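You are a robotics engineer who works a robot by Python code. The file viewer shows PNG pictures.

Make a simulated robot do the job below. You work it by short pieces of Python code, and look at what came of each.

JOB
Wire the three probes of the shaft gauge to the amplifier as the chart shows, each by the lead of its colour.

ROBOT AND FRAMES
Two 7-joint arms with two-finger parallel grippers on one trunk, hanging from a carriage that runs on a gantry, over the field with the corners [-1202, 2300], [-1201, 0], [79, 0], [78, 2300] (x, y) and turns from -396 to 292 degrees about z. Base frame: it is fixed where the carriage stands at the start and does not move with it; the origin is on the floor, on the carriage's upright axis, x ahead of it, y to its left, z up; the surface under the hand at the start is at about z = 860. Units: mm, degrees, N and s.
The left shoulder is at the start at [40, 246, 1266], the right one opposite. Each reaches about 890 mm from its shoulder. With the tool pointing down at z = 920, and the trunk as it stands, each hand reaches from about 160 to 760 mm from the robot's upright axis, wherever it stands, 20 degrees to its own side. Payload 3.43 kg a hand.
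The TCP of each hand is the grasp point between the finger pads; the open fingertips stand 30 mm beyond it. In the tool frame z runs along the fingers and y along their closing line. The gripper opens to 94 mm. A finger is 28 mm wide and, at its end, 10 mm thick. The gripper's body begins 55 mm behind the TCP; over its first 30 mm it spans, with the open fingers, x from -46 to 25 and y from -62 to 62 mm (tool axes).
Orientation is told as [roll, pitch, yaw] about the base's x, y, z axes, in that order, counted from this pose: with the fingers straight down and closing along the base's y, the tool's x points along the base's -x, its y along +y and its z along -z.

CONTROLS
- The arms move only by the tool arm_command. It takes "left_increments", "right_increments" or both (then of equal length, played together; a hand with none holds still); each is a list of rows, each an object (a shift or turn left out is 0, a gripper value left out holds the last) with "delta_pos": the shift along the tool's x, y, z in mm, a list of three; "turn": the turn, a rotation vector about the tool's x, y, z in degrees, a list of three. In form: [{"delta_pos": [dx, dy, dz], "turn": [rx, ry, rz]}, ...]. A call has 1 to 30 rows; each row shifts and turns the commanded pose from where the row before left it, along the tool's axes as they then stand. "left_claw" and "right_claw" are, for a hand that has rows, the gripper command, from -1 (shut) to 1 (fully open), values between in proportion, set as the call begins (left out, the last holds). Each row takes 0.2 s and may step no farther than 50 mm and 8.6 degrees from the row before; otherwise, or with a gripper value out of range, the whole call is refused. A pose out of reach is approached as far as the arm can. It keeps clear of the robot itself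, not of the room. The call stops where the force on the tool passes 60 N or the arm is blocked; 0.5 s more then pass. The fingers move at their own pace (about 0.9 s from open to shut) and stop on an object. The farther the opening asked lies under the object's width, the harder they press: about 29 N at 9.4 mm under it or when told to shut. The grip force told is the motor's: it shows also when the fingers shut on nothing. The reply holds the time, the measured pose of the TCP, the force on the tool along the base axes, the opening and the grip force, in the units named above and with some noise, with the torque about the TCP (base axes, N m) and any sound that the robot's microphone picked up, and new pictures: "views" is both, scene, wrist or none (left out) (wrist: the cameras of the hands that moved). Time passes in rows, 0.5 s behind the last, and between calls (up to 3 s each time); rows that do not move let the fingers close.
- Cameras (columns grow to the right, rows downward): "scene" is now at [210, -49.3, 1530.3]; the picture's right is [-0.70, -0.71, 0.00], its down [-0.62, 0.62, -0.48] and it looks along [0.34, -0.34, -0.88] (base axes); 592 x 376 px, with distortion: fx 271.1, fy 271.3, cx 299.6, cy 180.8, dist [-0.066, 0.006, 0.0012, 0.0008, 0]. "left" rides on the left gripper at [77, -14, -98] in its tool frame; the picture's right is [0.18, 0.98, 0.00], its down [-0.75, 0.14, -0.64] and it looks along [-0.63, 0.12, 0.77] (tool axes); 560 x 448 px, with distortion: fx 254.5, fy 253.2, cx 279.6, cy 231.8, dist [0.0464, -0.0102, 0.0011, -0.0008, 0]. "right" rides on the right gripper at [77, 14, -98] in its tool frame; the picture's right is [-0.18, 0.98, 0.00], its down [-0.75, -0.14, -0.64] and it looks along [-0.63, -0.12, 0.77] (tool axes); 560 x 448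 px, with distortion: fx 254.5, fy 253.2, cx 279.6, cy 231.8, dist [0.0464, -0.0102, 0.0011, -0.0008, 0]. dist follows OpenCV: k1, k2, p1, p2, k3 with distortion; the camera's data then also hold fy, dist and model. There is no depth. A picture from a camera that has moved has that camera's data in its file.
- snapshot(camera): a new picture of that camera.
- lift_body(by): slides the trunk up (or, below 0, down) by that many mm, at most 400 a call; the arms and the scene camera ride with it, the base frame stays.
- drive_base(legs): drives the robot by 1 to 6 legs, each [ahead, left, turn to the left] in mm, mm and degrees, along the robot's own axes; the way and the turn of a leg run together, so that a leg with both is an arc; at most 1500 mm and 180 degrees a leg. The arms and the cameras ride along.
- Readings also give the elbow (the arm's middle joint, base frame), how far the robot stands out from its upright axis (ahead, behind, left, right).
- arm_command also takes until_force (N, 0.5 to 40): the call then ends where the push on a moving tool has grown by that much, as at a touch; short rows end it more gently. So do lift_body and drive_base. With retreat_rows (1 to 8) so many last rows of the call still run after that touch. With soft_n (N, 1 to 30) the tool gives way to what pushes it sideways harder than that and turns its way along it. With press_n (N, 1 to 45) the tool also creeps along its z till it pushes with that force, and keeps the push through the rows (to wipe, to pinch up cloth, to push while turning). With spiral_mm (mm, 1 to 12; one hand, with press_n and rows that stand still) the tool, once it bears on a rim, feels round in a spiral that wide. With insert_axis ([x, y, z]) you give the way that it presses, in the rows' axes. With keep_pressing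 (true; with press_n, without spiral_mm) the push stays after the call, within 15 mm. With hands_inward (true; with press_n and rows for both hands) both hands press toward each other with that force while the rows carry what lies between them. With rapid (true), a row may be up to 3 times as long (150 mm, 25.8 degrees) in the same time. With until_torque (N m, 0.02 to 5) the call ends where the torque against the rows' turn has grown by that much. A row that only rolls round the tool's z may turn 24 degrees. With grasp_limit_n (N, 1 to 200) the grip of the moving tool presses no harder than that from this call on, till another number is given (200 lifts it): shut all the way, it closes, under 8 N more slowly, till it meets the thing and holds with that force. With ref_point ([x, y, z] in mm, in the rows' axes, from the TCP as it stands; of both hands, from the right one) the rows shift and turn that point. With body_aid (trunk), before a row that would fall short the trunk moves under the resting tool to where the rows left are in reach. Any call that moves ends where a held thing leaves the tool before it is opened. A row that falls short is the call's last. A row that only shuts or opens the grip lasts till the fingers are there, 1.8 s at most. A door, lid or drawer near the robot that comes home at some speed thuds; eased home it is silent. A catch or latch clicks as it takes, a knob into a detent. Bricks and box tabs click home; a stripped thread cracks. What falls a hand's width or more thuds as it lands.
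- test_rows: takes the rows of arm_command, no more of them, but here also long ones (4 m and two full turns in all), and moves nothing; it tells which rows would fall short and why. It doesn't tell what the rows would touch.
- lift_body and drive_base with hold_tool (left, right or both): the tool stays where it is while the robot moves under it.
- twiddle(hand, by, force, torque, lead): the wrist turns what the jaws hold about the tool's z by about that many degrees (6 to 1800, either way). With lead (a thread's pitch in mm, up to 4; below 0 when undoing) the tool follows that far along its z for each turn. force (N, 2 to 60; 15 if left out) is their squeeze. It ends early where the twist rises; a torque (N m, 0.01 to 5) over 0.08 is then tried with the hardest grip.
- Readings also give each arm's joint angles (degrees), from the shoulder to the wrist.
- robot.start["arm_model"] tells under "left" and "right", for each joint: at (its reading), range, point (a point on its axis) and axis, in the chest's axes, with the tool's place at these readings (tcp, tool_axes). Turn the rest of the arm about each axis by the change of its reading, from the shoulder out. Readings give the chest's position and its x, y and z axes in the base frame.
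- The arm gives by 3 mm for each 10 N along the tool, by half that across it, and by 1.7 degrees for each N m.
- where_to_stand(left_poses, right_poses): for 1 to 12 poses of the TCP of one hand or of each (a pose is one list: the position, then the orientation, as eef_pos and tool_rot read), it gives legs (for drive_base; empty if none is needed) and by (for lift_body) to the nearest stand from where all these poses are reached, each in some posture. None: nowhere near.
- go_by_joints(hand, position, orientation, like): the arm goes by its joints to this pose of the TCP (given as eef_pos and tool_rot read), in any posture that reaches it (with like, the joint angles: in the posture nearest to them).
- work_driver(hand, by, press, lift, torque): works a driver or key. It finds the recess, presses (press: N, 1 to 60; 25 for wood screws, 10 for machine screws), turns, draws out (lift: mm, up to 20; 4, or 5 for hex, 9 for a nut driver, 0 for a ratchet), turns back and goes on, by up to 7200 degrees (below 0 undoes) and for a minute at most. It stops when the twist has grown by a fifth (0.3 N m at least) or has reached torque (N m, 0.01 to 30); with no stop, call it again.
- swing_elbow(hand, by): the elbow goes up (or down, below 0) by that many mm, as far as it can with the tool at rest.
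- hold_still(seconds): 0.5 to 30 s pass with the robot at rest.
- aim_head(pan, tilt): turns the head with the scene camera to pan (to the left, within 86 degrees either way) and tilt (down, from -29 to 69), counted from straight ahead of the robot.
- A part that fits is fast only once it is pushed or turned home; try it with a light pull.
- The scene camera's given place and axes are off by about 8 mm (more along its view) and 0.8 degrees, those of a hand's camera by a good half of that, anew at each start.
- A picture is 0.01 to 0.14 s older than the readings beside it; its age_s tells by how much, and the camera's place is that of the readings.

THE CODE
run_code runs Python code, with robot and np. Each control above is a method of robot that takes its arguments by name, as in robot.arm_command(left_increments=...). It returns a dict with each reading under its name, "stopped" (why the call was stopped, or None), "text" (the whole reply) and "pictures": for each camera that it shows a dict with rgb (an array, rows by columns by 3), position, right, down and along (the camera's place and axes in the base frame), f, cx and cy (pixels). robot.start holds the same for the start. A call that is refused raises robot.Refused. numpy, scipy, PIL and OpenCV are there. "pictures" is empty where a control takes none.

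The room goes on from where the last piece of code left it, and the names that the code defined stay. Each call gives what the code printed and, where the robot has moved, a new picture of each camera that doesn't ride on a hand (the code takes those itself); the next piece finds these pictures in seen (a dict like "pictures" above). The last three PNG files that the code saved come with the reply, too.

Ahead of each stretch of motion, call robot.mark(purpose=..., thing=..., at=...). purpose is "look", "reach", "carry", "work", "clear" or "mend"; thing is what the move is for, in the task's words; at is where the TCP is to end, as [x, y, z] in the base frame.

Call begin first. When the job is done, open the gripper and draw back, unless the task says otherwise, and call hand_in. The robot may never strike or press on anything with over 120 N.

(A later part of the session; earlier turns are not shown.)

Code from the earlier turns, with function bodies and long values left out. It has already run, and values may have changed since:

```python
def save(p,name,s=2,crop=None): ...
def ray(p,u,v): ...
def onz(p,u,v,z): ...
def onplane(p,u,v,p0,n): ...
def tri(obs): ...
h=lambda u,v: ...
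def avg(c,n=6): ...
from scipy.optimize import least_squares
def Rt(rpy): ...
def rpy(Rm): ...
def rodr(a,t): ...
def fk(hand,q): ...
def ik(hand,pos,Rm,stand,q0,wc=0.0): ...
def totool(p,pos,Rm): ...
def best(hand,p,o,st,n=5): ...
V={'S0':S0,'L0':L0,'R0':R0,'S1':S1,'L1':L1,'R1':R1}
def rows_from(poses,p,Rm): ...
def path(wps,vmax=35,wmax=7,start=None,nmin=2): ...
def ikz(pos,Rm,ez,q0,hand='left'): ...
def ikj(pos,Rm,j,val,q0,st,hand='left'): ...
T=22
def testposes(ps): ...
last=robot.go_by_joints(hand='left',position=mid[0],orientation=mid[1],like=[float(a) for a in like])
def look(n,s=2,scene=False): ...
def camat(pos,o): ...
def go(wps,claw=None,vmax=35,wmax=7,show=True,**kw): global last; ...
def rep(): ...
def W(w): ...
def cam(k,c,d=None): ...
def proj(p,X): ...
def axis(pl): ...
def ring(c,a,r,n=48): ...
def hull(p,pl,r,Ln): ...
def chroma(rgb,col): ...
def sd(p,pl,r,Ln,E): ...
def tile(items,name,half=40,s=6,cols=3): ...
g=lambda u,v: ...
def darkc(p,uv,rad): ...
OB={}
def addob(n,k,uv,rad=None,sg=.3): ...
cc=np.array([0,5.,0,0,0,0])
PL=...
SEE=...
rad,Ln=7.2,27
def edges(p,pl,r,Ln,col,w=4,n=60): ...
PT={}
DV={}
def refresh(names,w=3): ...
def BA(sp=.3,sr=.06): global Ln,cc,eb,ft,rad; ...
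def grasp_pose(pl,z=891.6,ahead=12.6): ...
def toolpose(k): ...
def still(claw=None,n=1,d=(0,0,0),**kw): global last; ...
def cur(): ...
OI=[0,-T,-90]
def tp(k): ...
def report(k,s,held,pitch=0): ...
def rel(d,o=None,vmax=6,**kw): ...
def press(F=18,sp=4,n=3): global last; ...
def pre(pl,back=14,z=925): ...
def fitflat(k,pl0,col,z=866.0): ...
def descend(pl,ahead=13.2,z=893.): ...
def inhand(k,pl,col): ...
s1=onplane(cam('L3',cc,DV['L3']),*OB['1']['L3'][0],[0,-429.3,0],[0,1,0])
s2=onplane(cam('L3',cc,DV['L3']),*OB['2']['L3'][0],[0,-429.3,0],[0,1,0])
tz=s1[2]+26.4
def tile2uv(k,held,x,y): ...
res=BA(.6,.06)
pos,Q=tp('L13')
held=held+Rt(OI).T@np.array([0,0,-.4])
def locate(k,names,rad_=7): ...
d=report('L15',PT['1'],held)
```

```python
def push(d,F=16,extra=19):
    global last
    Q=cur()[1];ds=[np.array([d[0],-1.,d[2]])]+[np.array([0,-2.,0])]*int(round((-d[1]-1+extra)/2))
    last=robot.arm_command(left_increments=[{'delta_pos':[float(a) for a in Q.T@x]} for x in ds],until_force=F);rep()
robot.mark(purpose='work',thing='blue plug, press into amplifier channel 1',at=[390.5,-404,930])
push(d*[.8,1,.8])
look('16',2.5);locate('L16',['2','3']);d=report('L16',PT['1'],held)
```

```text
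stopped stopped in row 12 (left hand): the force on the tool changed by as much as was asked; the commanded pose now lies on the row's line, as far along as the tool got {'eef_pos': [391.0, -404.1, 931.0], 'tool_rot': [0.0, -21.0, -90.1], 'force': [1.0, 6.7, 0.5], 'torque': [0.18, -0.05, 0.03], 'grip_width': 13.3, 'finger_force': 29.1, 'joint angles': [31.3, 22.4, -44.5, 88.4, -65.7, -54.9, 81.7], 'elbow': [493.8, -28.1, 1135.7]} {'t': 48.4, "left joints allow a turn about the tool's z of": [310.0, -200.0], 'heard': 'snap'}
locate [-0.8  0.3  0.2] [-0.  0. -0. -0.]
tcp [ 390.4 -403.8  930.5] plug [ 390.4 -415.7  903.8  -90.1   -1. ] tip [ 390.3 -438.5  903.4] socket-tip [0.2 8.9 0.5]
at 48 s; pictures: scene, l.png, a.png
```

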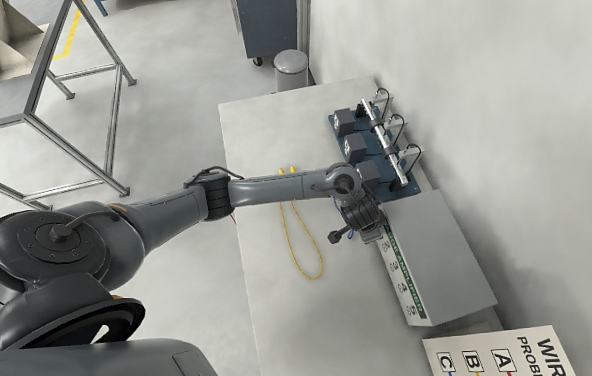

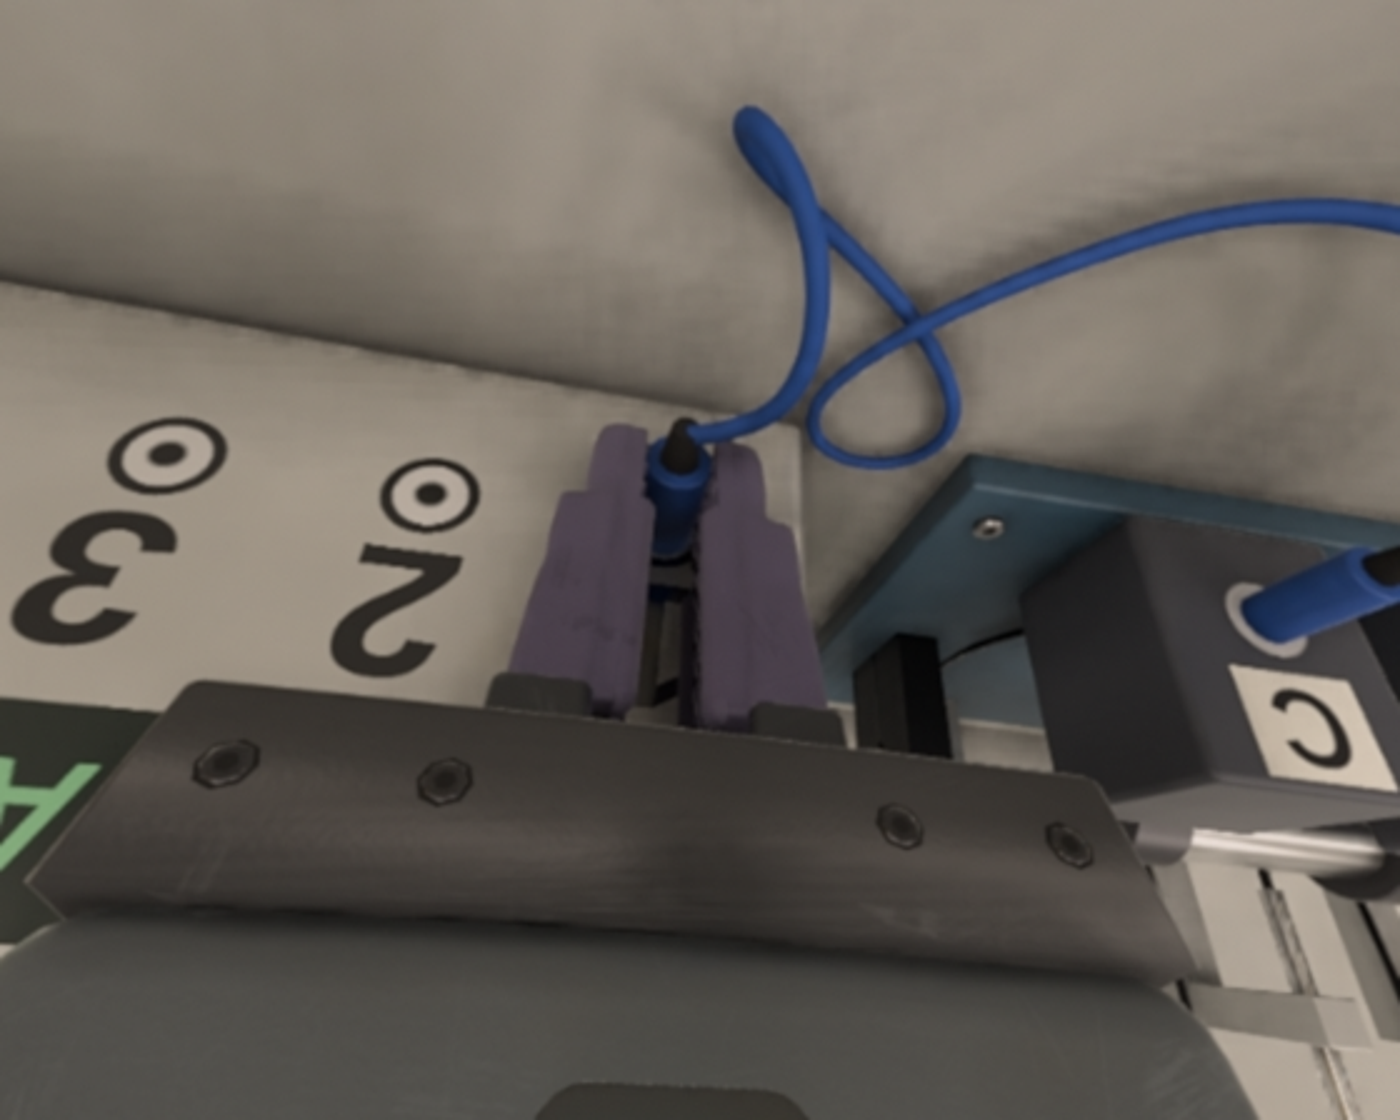

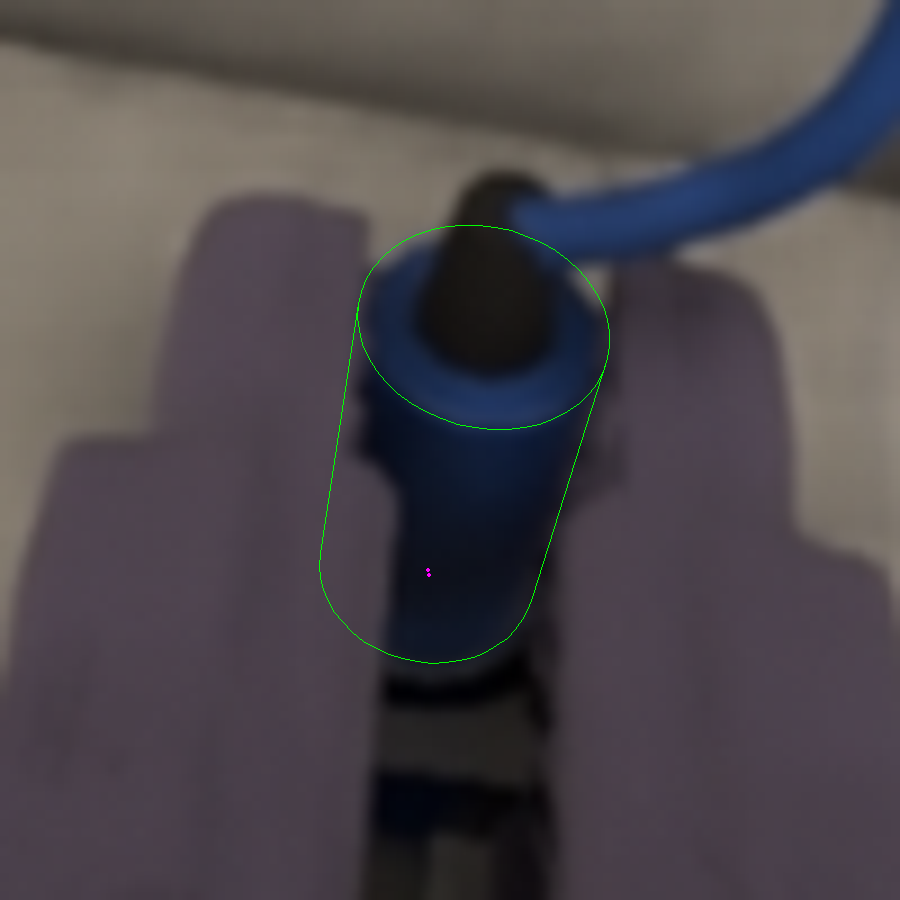

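```python
def pull(name):
    p0=np.array(last['left_eef_pos'])
    robot.mark(purpose='work',thing=name+', light pull check',at=[float(a) for a in p0])
    still(None,4,(0,5.6,0))
    ok=last['left_mean force'][1]<-2 and last['left_eef_pos'][1]-p0[1]<2;print('holds',ok);return ok
def release(name,up):
    robot.mark(purpose='clear',thing=name,at=[float(a) for a in up]);still(W(27),1,(0,-1.5,0))
pp,o=pre(PL['y1'])
wps=[([391,-386,962],[0,-T,-90]),([520,-310,958],[0,-T,-55]),(pp,o)]
print(robot.test_rows(left_increments=path(wps,28,7))['text'])
if pull('blue plug in channel 1'):
    release('blue plug in channel 1',wps[0][0])
    robot.mark(purpose='reach',thing='yellow lead, first plug',at=[646,-246,893])
    go(wps,vmax=28)
    look('17',2.5,True);pl=fitflat('L17',PL['y1'],'y',866.2)
```

```text
every row is in reach
stopped None {'eef_pos': [391.2, -402.7, 931.0], 'tool_rot': [0.4, -22.1, -90.1], 'force': [0.7, -6.0, -4.5], 'mean force': [0.59, -5.06, -4.51], 'torque': [0.02, -0.04, 0.03], 'grip_width': 13.3, 'finger_force': 29.5, 'joint angles': [30.4, 23.5, -45.0, 90.0, -63.2, -55.0, 80.5], 'elbow': [494.0, -20.4, 1138.2]} {'t': 49.3, "left joints allow a turn about the tool's z of": [310.0, -200.0]}
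holds True
stopped None {'eef_pos': [391.7, -401.4, 931.8], 'tool_rot': [0.4, -22.1, -90.1], 'force': [0.9, -0.4, -0.2], 'torque': [0.01, -0.04, 0.03], 'grip_width': 27.3, 'finger_force': 0.0, 'joint angles': [30.4, 23.5, -44.9, 90.1, -63.5, -55.0, 80.7], 'elbow': [497.6, -17.6, 1136.8]} {'t': 50.1, "left joints allow a turn about the tool's z of": [310.0, -200.0]}
stopped None {'eef_pos': [633.4, -247.6, 922.0], 'tool_rot': [-0.1, -21.9, 0.2], 'force': [-1.2, -0.9, -0.3], 'torque': [-0.01, 0.0, -0.02], 'grip_width': 27.3, 'finger_force': 0.0, 'joint angles': [32.0, 42.0, -41.1, 84.6, -84.2, -60.7, 173.0], 'elbow': [572.1, 41.4, 1190.7]} {'t': 53.9, "left joints allow a turn about the tool's z of": [360.0, 0.0]}
fit [ 659.  -245.4  866.2    0.3    0. ] 50 0.13
at 54 s; pictures: scene, l.png, s.png, a.png
```

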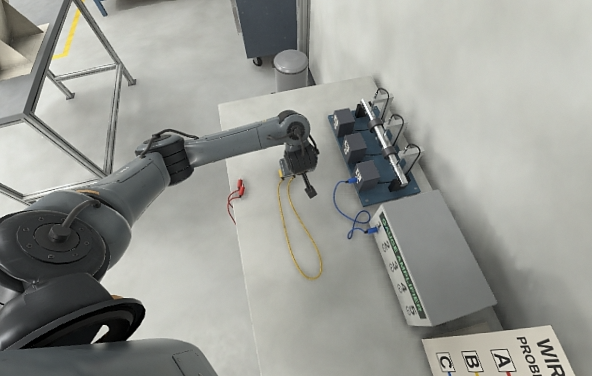

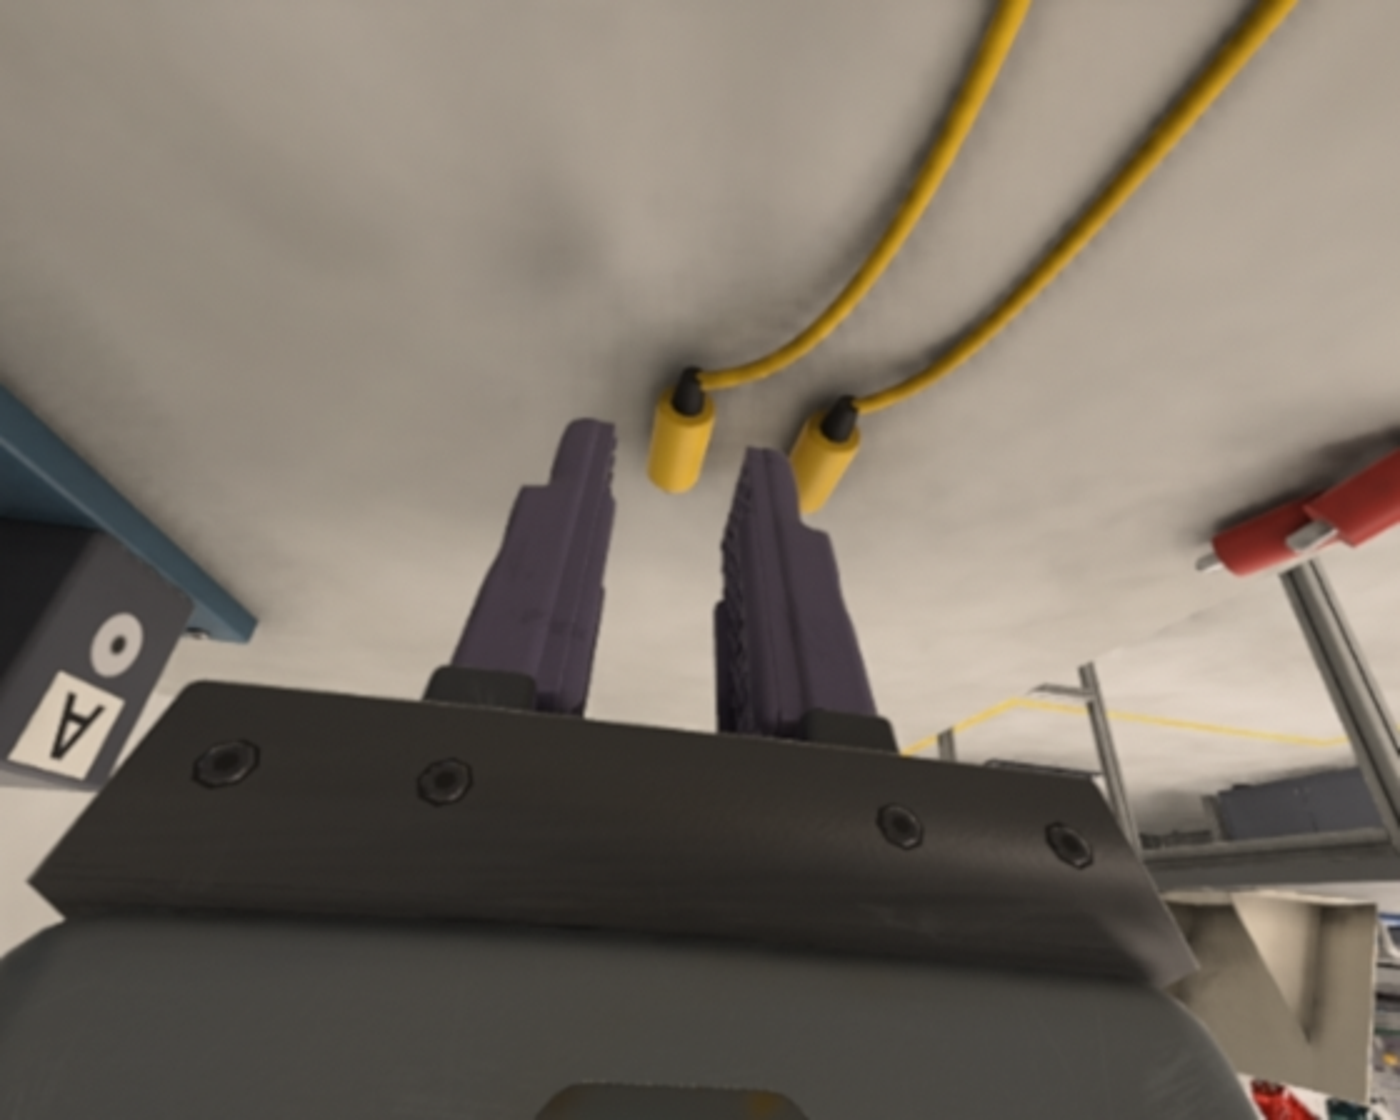

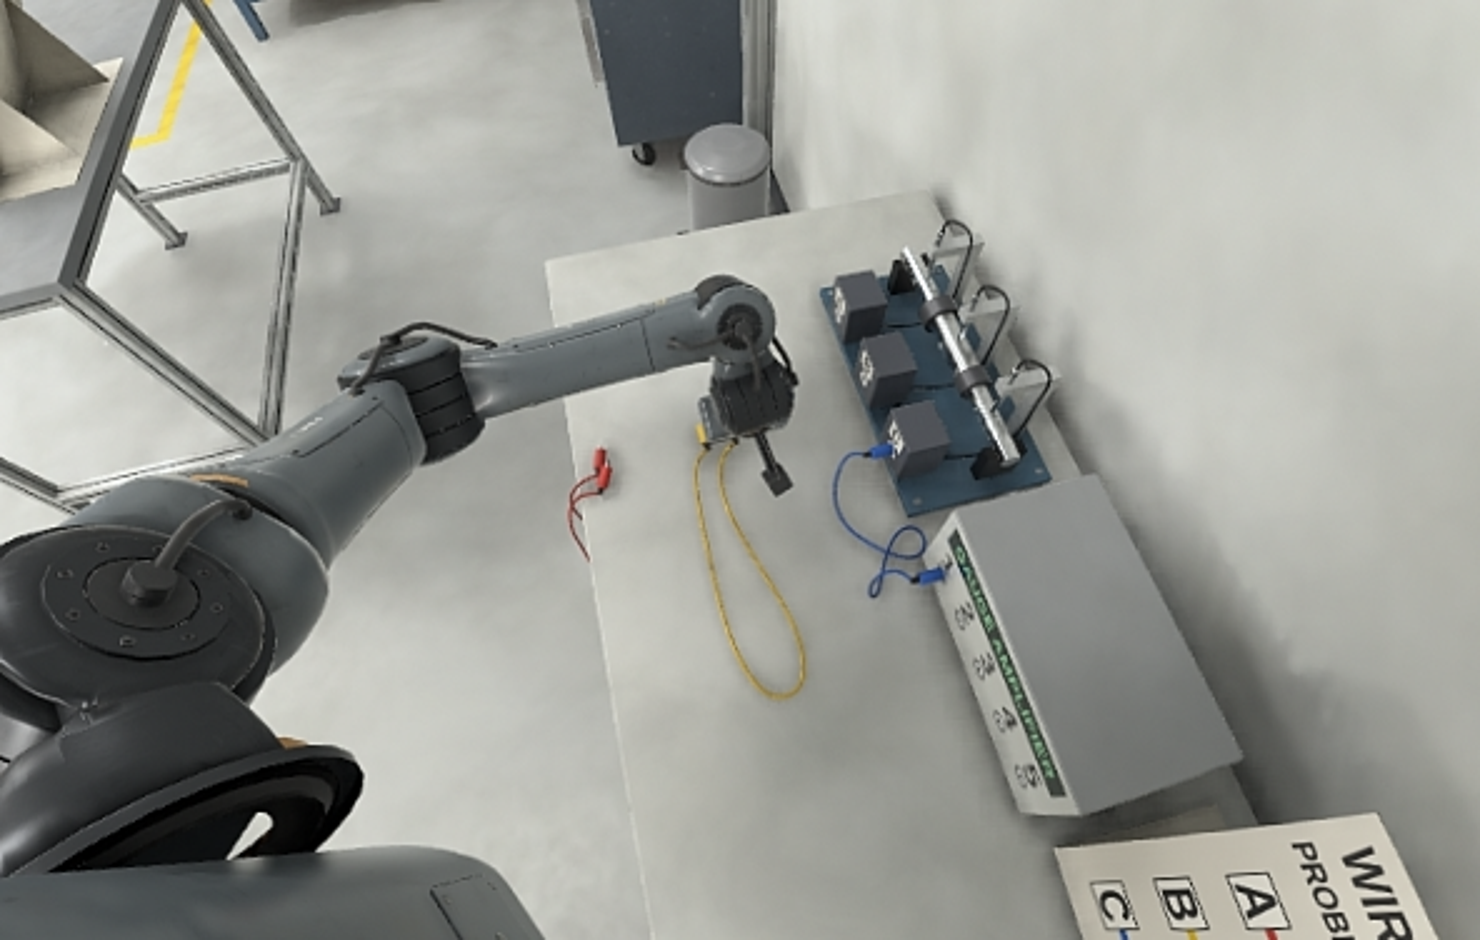

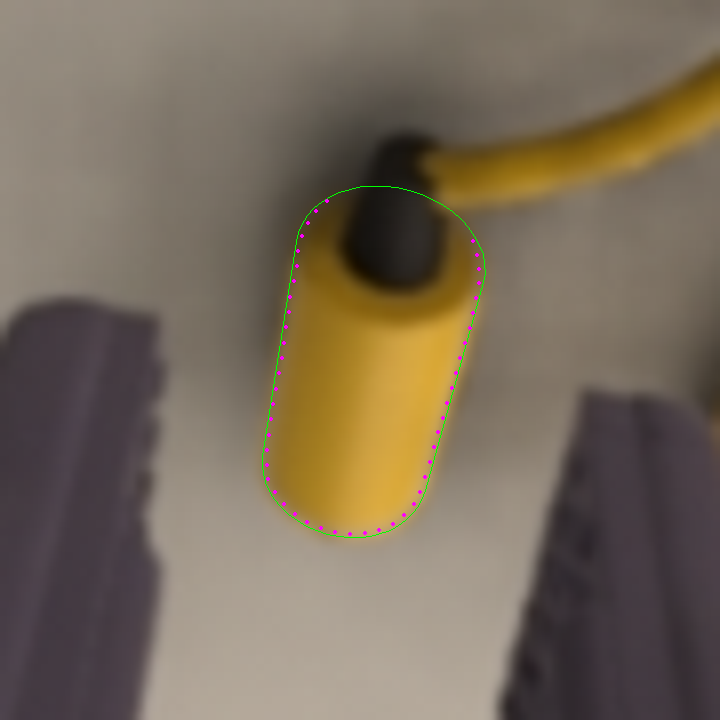

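```python
descend(pl)
look('18',2.5)
def fitflat_(k,pl,col): return fitflat(k,pl,col,866.1)
held=inhand('L18',pl,'y');print(held)
```

```text
stopped None {'eef_pos': [642.8, -242.7, 894.5], 'tool_rot': [0.0, -21.9, 0.2], 'force': [-0.5, 0.4, 0.0], 'torque': [0.0, 0.0, -0.01], 'grip_width': 27.3, 'finger_force': 0.1, 'joint angles': [30.4, 42.8, -43.0, 81.5, -73.7, -59.7, 164.3], 'elbow': [570.3, 47.8, 1186.9]} {'t': 55.8, "left joints allow a turn about the tool's z of": [360.0, -200.0]}
fit [ 659.  -244.8  866.     0.     0. ] 47 0.33
tcp [ 642.7 -243.3  893.6] [  0.1 -21.8   0.2] plug in yaw frame [ 16.4  -1.5 -27.6]
[-4.9  0.  31.7]
at 56 s; pictures: scene, l.png, a.png
```

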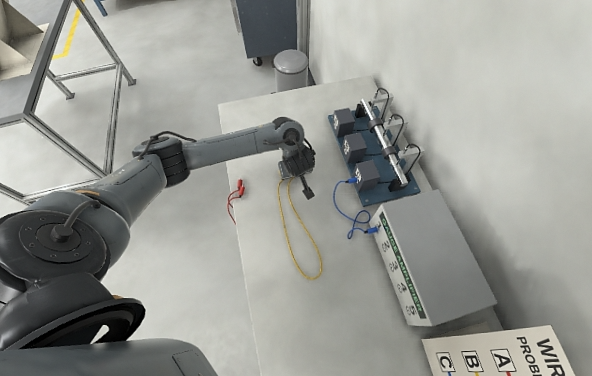

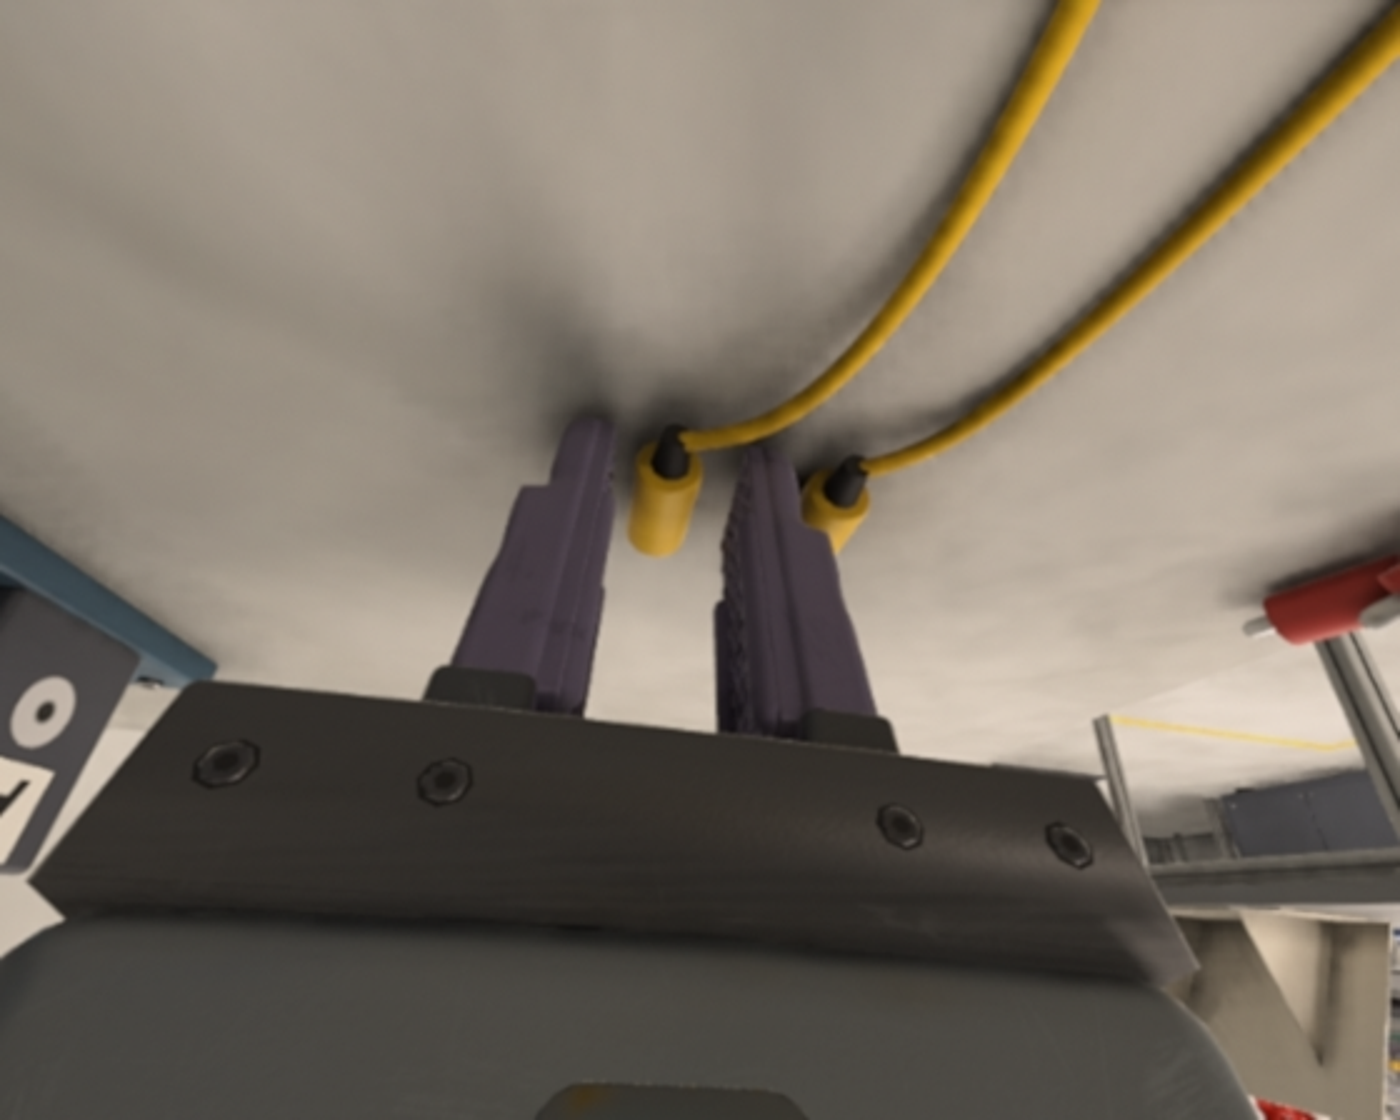

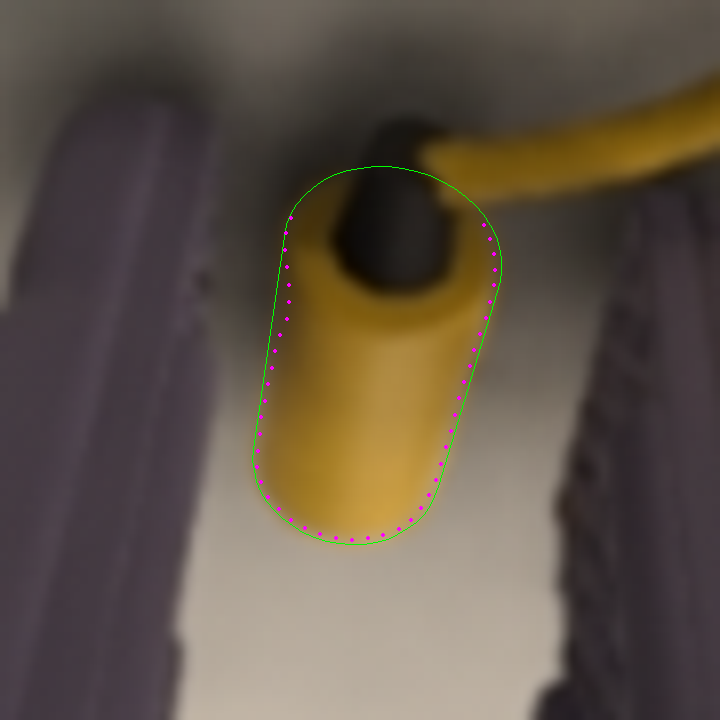

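```python
still(None,1,(2.6,-1.2,-1.0))
look('19',2.5);held=inhand('L19',pl,'y');print(held)
assert abs(held[0]+2)<2.2 and held[2]<31
still(-1,2)
assert 11<last['left_grip_width']<15
def tcp_for(s,gap): return s+[0,Ln/2+9+gap,0]-Rt(OI)@held
t3=tcp_for(PT['3'],10)
robot.mark(purpose='carry',thing='yellow lead, plug to amplifier channel 3',at=[float(a) for a in tcp_for(PT['3'],-9)])
go([([640,-247,922],[0,-T,-6]),([500,-285,955],[0,-T,-65]),([325,-325,948],[0,-T,-88]),(t3+[2,22,2],OI),(t3,OI)],vmax=28)
look('20',2.5,True);locate('L20',['2','4','5']);d=report('L20',PT['3'],held)
```

```text
stopped None {'eef_pos': [649.0, -244.4, 893.6], 'tool_rot': [-0.1, -21.9, 0.2], 'force': [0.1, 0.1, -0.5], 'torque': [-0.03, 0.0, 0.0], 'grip_width': 27.3, 'finger_force': 0.1, 'joint angles': [30.7, 42.9, -43.1, 80.9, -72.9, -59.4, 163.2], 'elbow': [570.3, 46.9, 1186.1]} {'t': 56.5, "left joints allow a turn about the tool's z of": [360.0, -200.0]}
fit [ 659.8 -245.1  866.    -0.     0. ] 50 0.23
tcp [ 647.8 -245.1  892.9] [ -0.  -21.9   0.2] plug in yaw frame [ 12.   -0.1 -26.9]
[-1.1  0.  29.4]
stopped None {'eef_pos': [648.6, -244.7, 893.4], 'tool_rot': [-0.1, -21.9, 0.2], 'force': [0.4, 0.2, -0.1], 'mean force': [0.02, 0.15, 0.01], 'torque': [0.02, 0.01, -0.01], 'grip_width': 13.6, 'finger_force': 28.6, 'joint angles': [30.7, 42.8, -43.1, 80.9, -72.9, -59.4, 163.2], 'elbow': [570.3, 46.9, 1186.1]} {'t': 57.4, "left joints allow a turn about the tool's z of": [360.0, -200.0]}
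stopped None {'eef_pos': [277.5, -385.7, 930.7], 'tool_rot': [0.0, -22.0, -89.6], 'force': [0.4, -0.3, -0.9], 'torque': [-0.02, -0.01, 0.01], 'grip_width': 13.6, 'finger_force': 28.7, 'joint angles': [37.6, 18.8, -64.5, 94.5, -64.7, -58.3, 102.8], 'elbow': [481.6, -65.0, 1149.2]} {'t': 62.0, "left joints allow a turn about the tool's z of": [330.0, -210.0]}
locate [-0.7 -0.   0.7] [-0.1  0.2  0.   0.  -0.1 -0.1]
tcp [ 276.9 -386.   930.7] plug [ 277.  -398.   903.9  -89.7    0. ] tip [ 277.1 -420.8  903.9] socket-tip [ 1.1 -9.  -0.2]
at 62 s; pictures: scene, l.png, s.png, a.png
```

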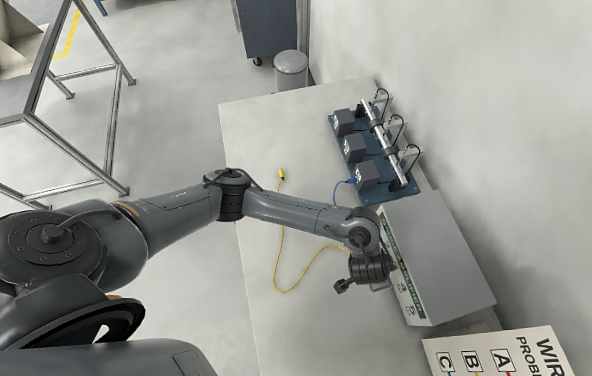

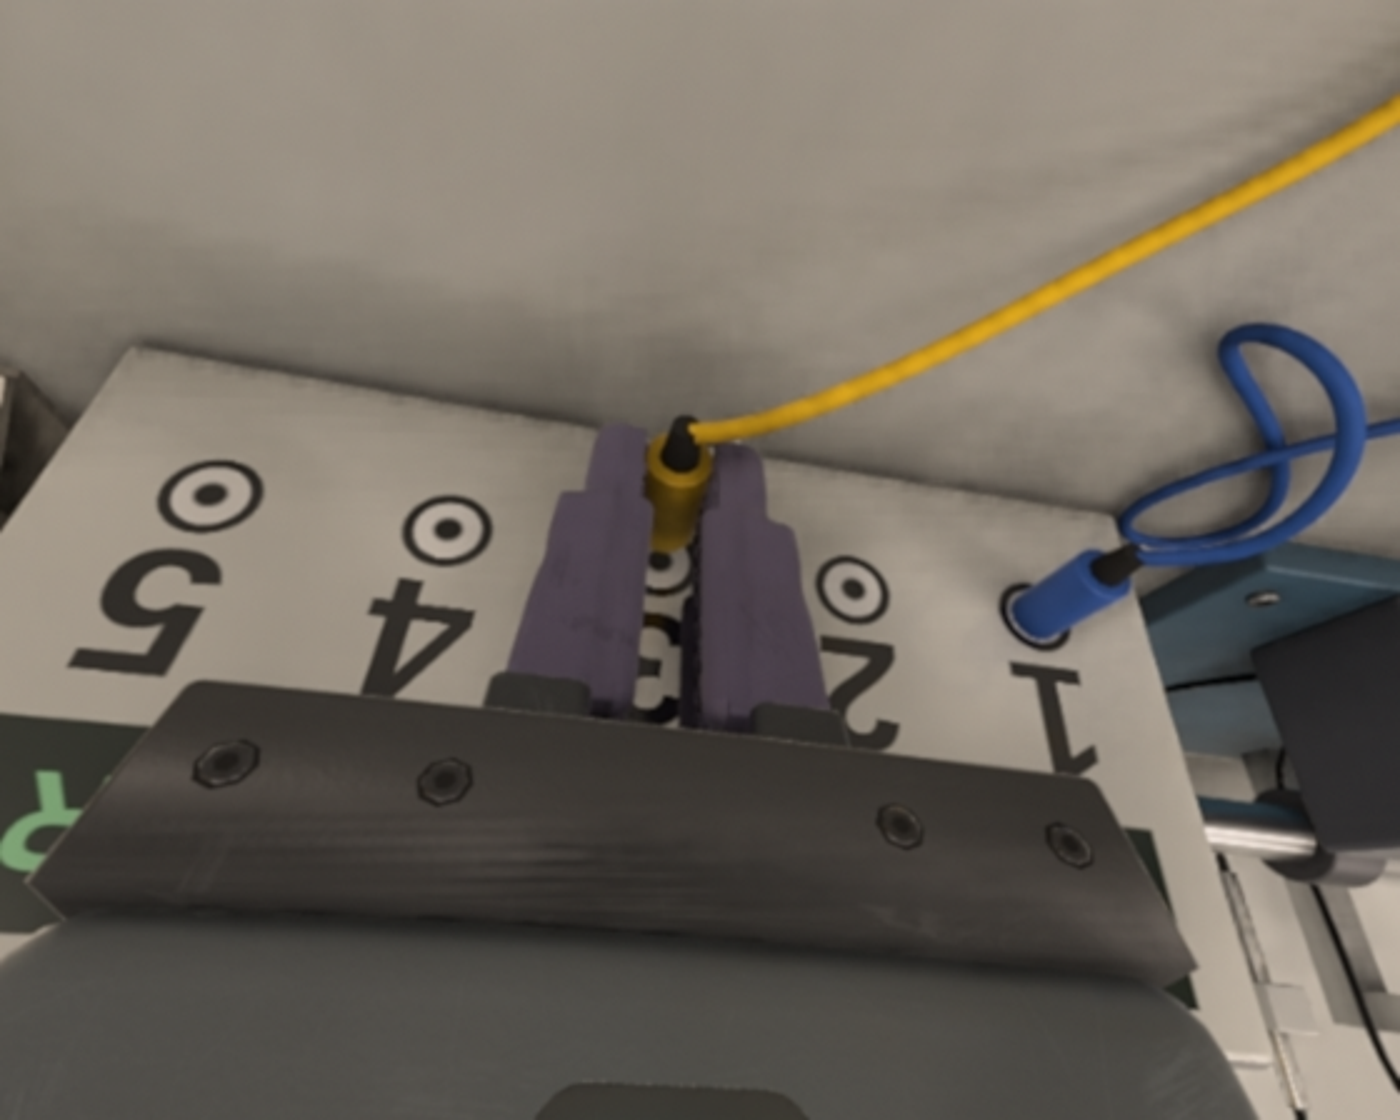

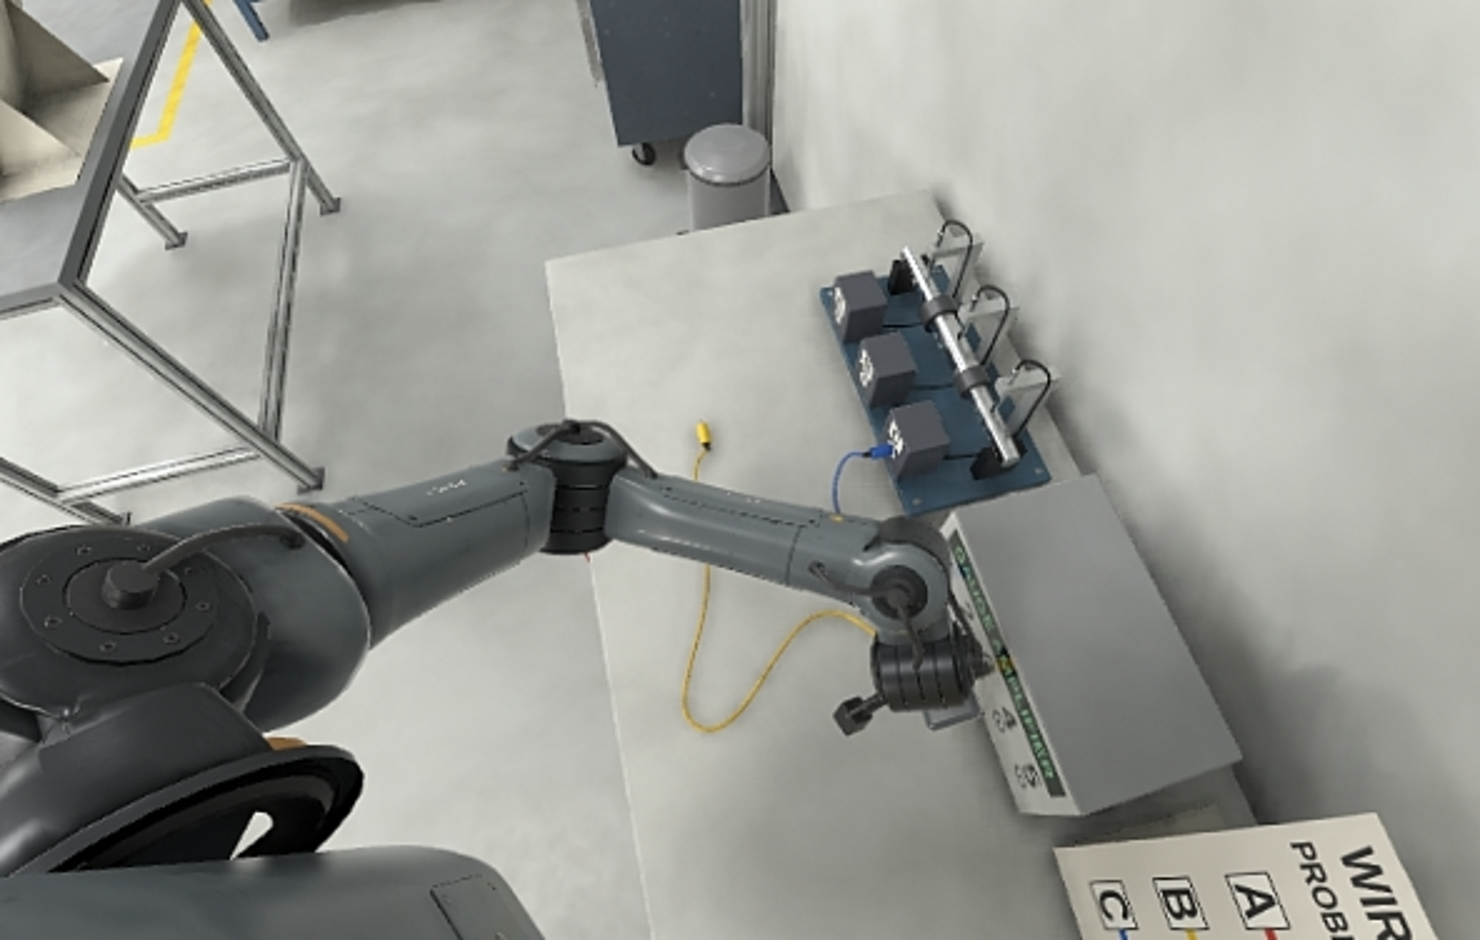

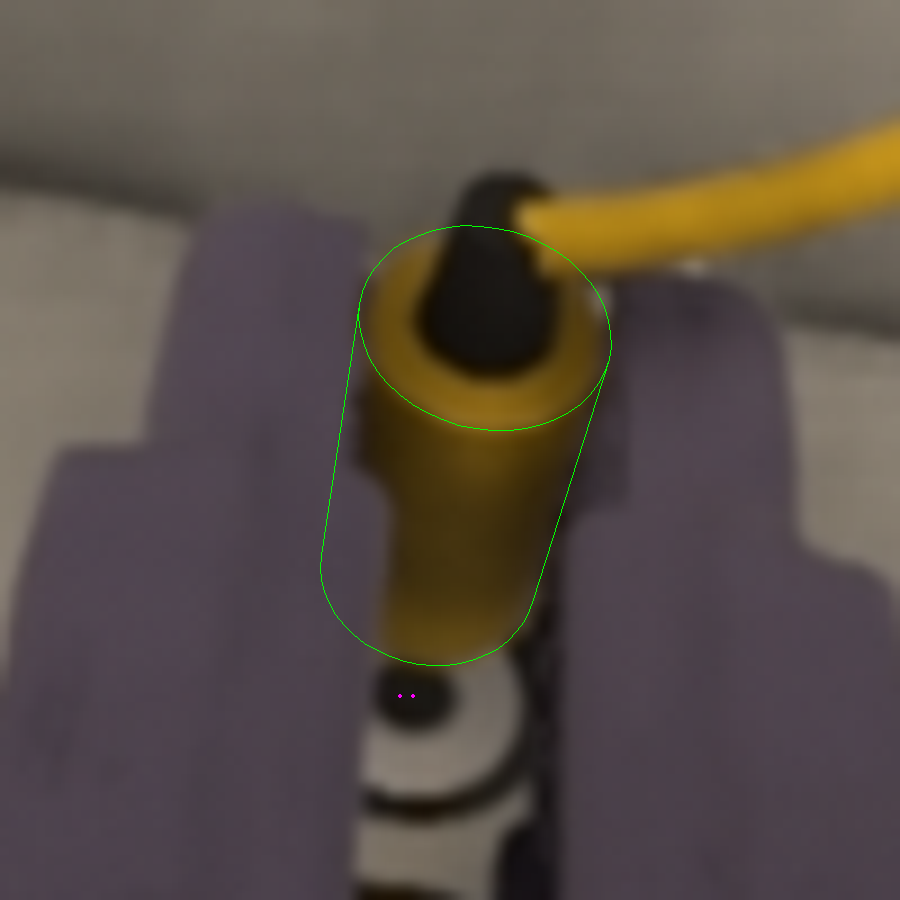

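```python
robot.mark(purpose='work',thing='yellow plug, press into amplifier channel 3',at=[float(a) for a in tcp_for(PT['3'],-9)])
push(d*[.6,1,.6])
look('21',2.5);locate('L21',['2','4','5']);d=report('L21',PT['3'],held)
pp,o=pre(PL['y2'])
wps=[([278,-386,962],[0,-T,-90]),([500,-280,958],[0,-T,-55]),(pp,o)]
print(robot.test_rows(left_increments=path(wps,28,7))['text'])
```

```text
stopped stopped in row 14 (left hand): the force on the tool changed by as much as was asked; the commanded pose now lies on the row's line, as far along as the tool got {'eef_pos': [277.7, -403.9, 931.5], 'tool_rot': [0.1, -21.1, -90.0], 'force': [1.3, 5.7, -0.9], 'torque': [0.15, -0.06, 0.04], 'grip_width': 13.6, 'finger_force': 29.3, 'joint angles': [39.9, 16.4, -64.7, 90.1, -65.3, -56.7, 102.2], 'elbow': [475.8, -82.2, 1153.5]} {'t': 65.4, "left joints allow a turn about the tool's z of": [330.0, -200.0], 'heard': 'snap'}
locate [-0.   0.   0.7] [ 0.   0.2  0.   0.1 -0.  -0.2]
tcp [ 278.  -404.1  931.2] plug [ 278.  -415.7  904.1  -90.    -0.8] tip [ 278.  -438.5  903.8] socket-tip [ 0.2  8.7 -0.1]
every row is in reach
at 65 s; pictures: scene, l.png, a.png
```

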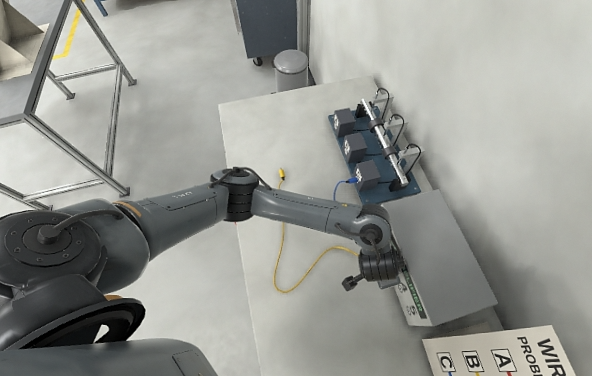

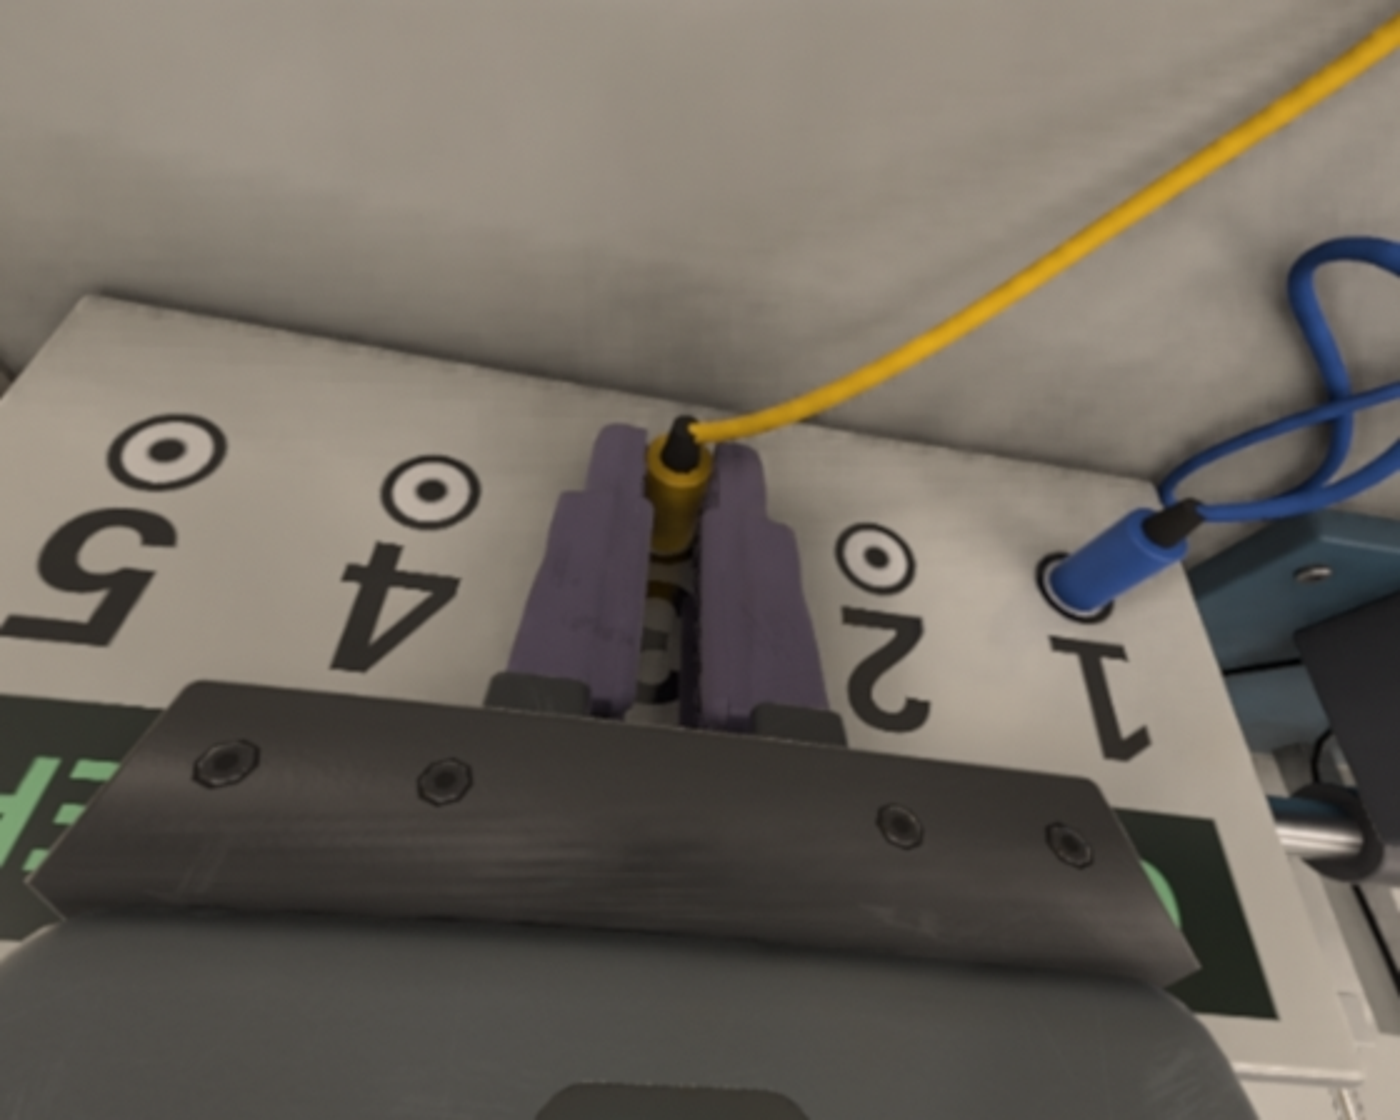

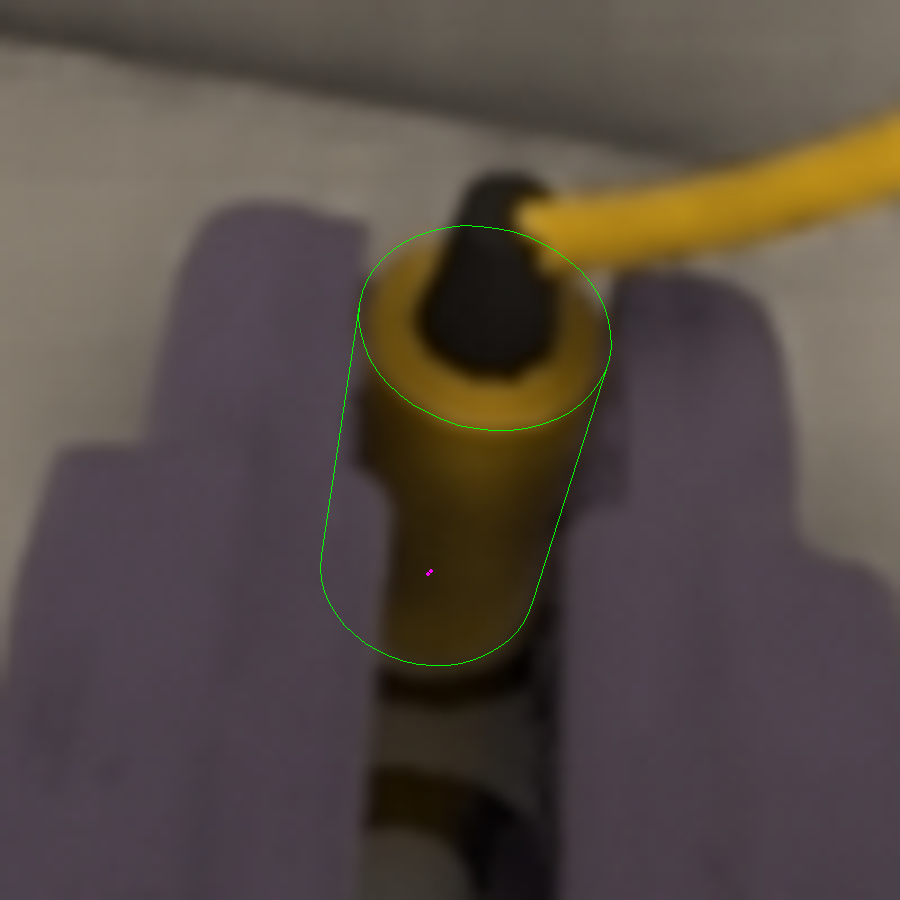

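```python
wps=[([279,-384,962],[0,-T,-90]),([370,-305,965],[0,-T,-80]),([520,-250,952],[0,-T,-48]),(pp,o)]
print(robot.test_rows(left_increments=path(wps,30,7))['text'])
if pull('yellow plug in channel 3'):
    release('yellow plug in channel 3',wps[0][0])
    robot.mark(purpose='reach',thing='yellow lead, second plug',at=[646,-207,893])
    go(wps,vmax=30)
    look('22',2.5,True);pl=fitflat('L22',PL['y2'],'y',866.2)
```

```text
every row is in reach
stopped None {'eef_pos': [277.6, -403.5, 931.2], 'tool_rot': [0.0, -22.0, -89.7], 'force': [2.3, -5.5, -5.3], 'mean force': [1.86, -4.67, -5.42], 'torque': [0.03, -0.04, 0.03], 'grip_width': 13.6, 'finger_force': 29.2, 'joint angles': [39.5, 17.0, -65.0, 91.0, -64.1, -57.1, 102.0], 'elbow': [477.2, -78.1, 1153.6]} {'t': 66.2, "left joints allow a turn about the tool's z of": [330.0, -210.0]}
holds True
stopped None {'eef_pos': [276.5, -403.4, 931.6], 'tool_rot': [0.0, -22.0, -89.7], 'force': [-0.8, 0.5, 0.0], 'torque': [0.01, 0.0, -0.01], 'grip_width': 26.9, 'finger_force': 0.1, 'joint angles': [39.5, 16.9, -64.9, 91.0, -64.2, -57.1, 102.1], 'elbow': [477.2, -78.1, 1153.6]} {'t': 67.0, "left joints allow a turn about the tool's z of": [330.0, -200.0]}
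stopped None {'eef_pos': [634.9, -206.4, 924.6], 'tool_rot': [0.0, -22.0, 0.0], 'force': [0.0, 0.0, 0.1], 'torque': [0.02, -0.03, -0.02], 'grip_width': 26.9, 'finger_force': 0.1, 'joint angles': [-3.0, 20.6, -3.7, 102.2, 6.2, -89.2, 62.2], 'elbow': [422.8, 125.2, 1080.6]} {'t': 72.7, "left joints allow a turn about the tool's z of": [310.0, -170.0]}
fit [ 659.8 -207.   866.2    0.2    0. ] 51 0.14
at 73 s; pictures: scene, l.png, s.png, a.png
```

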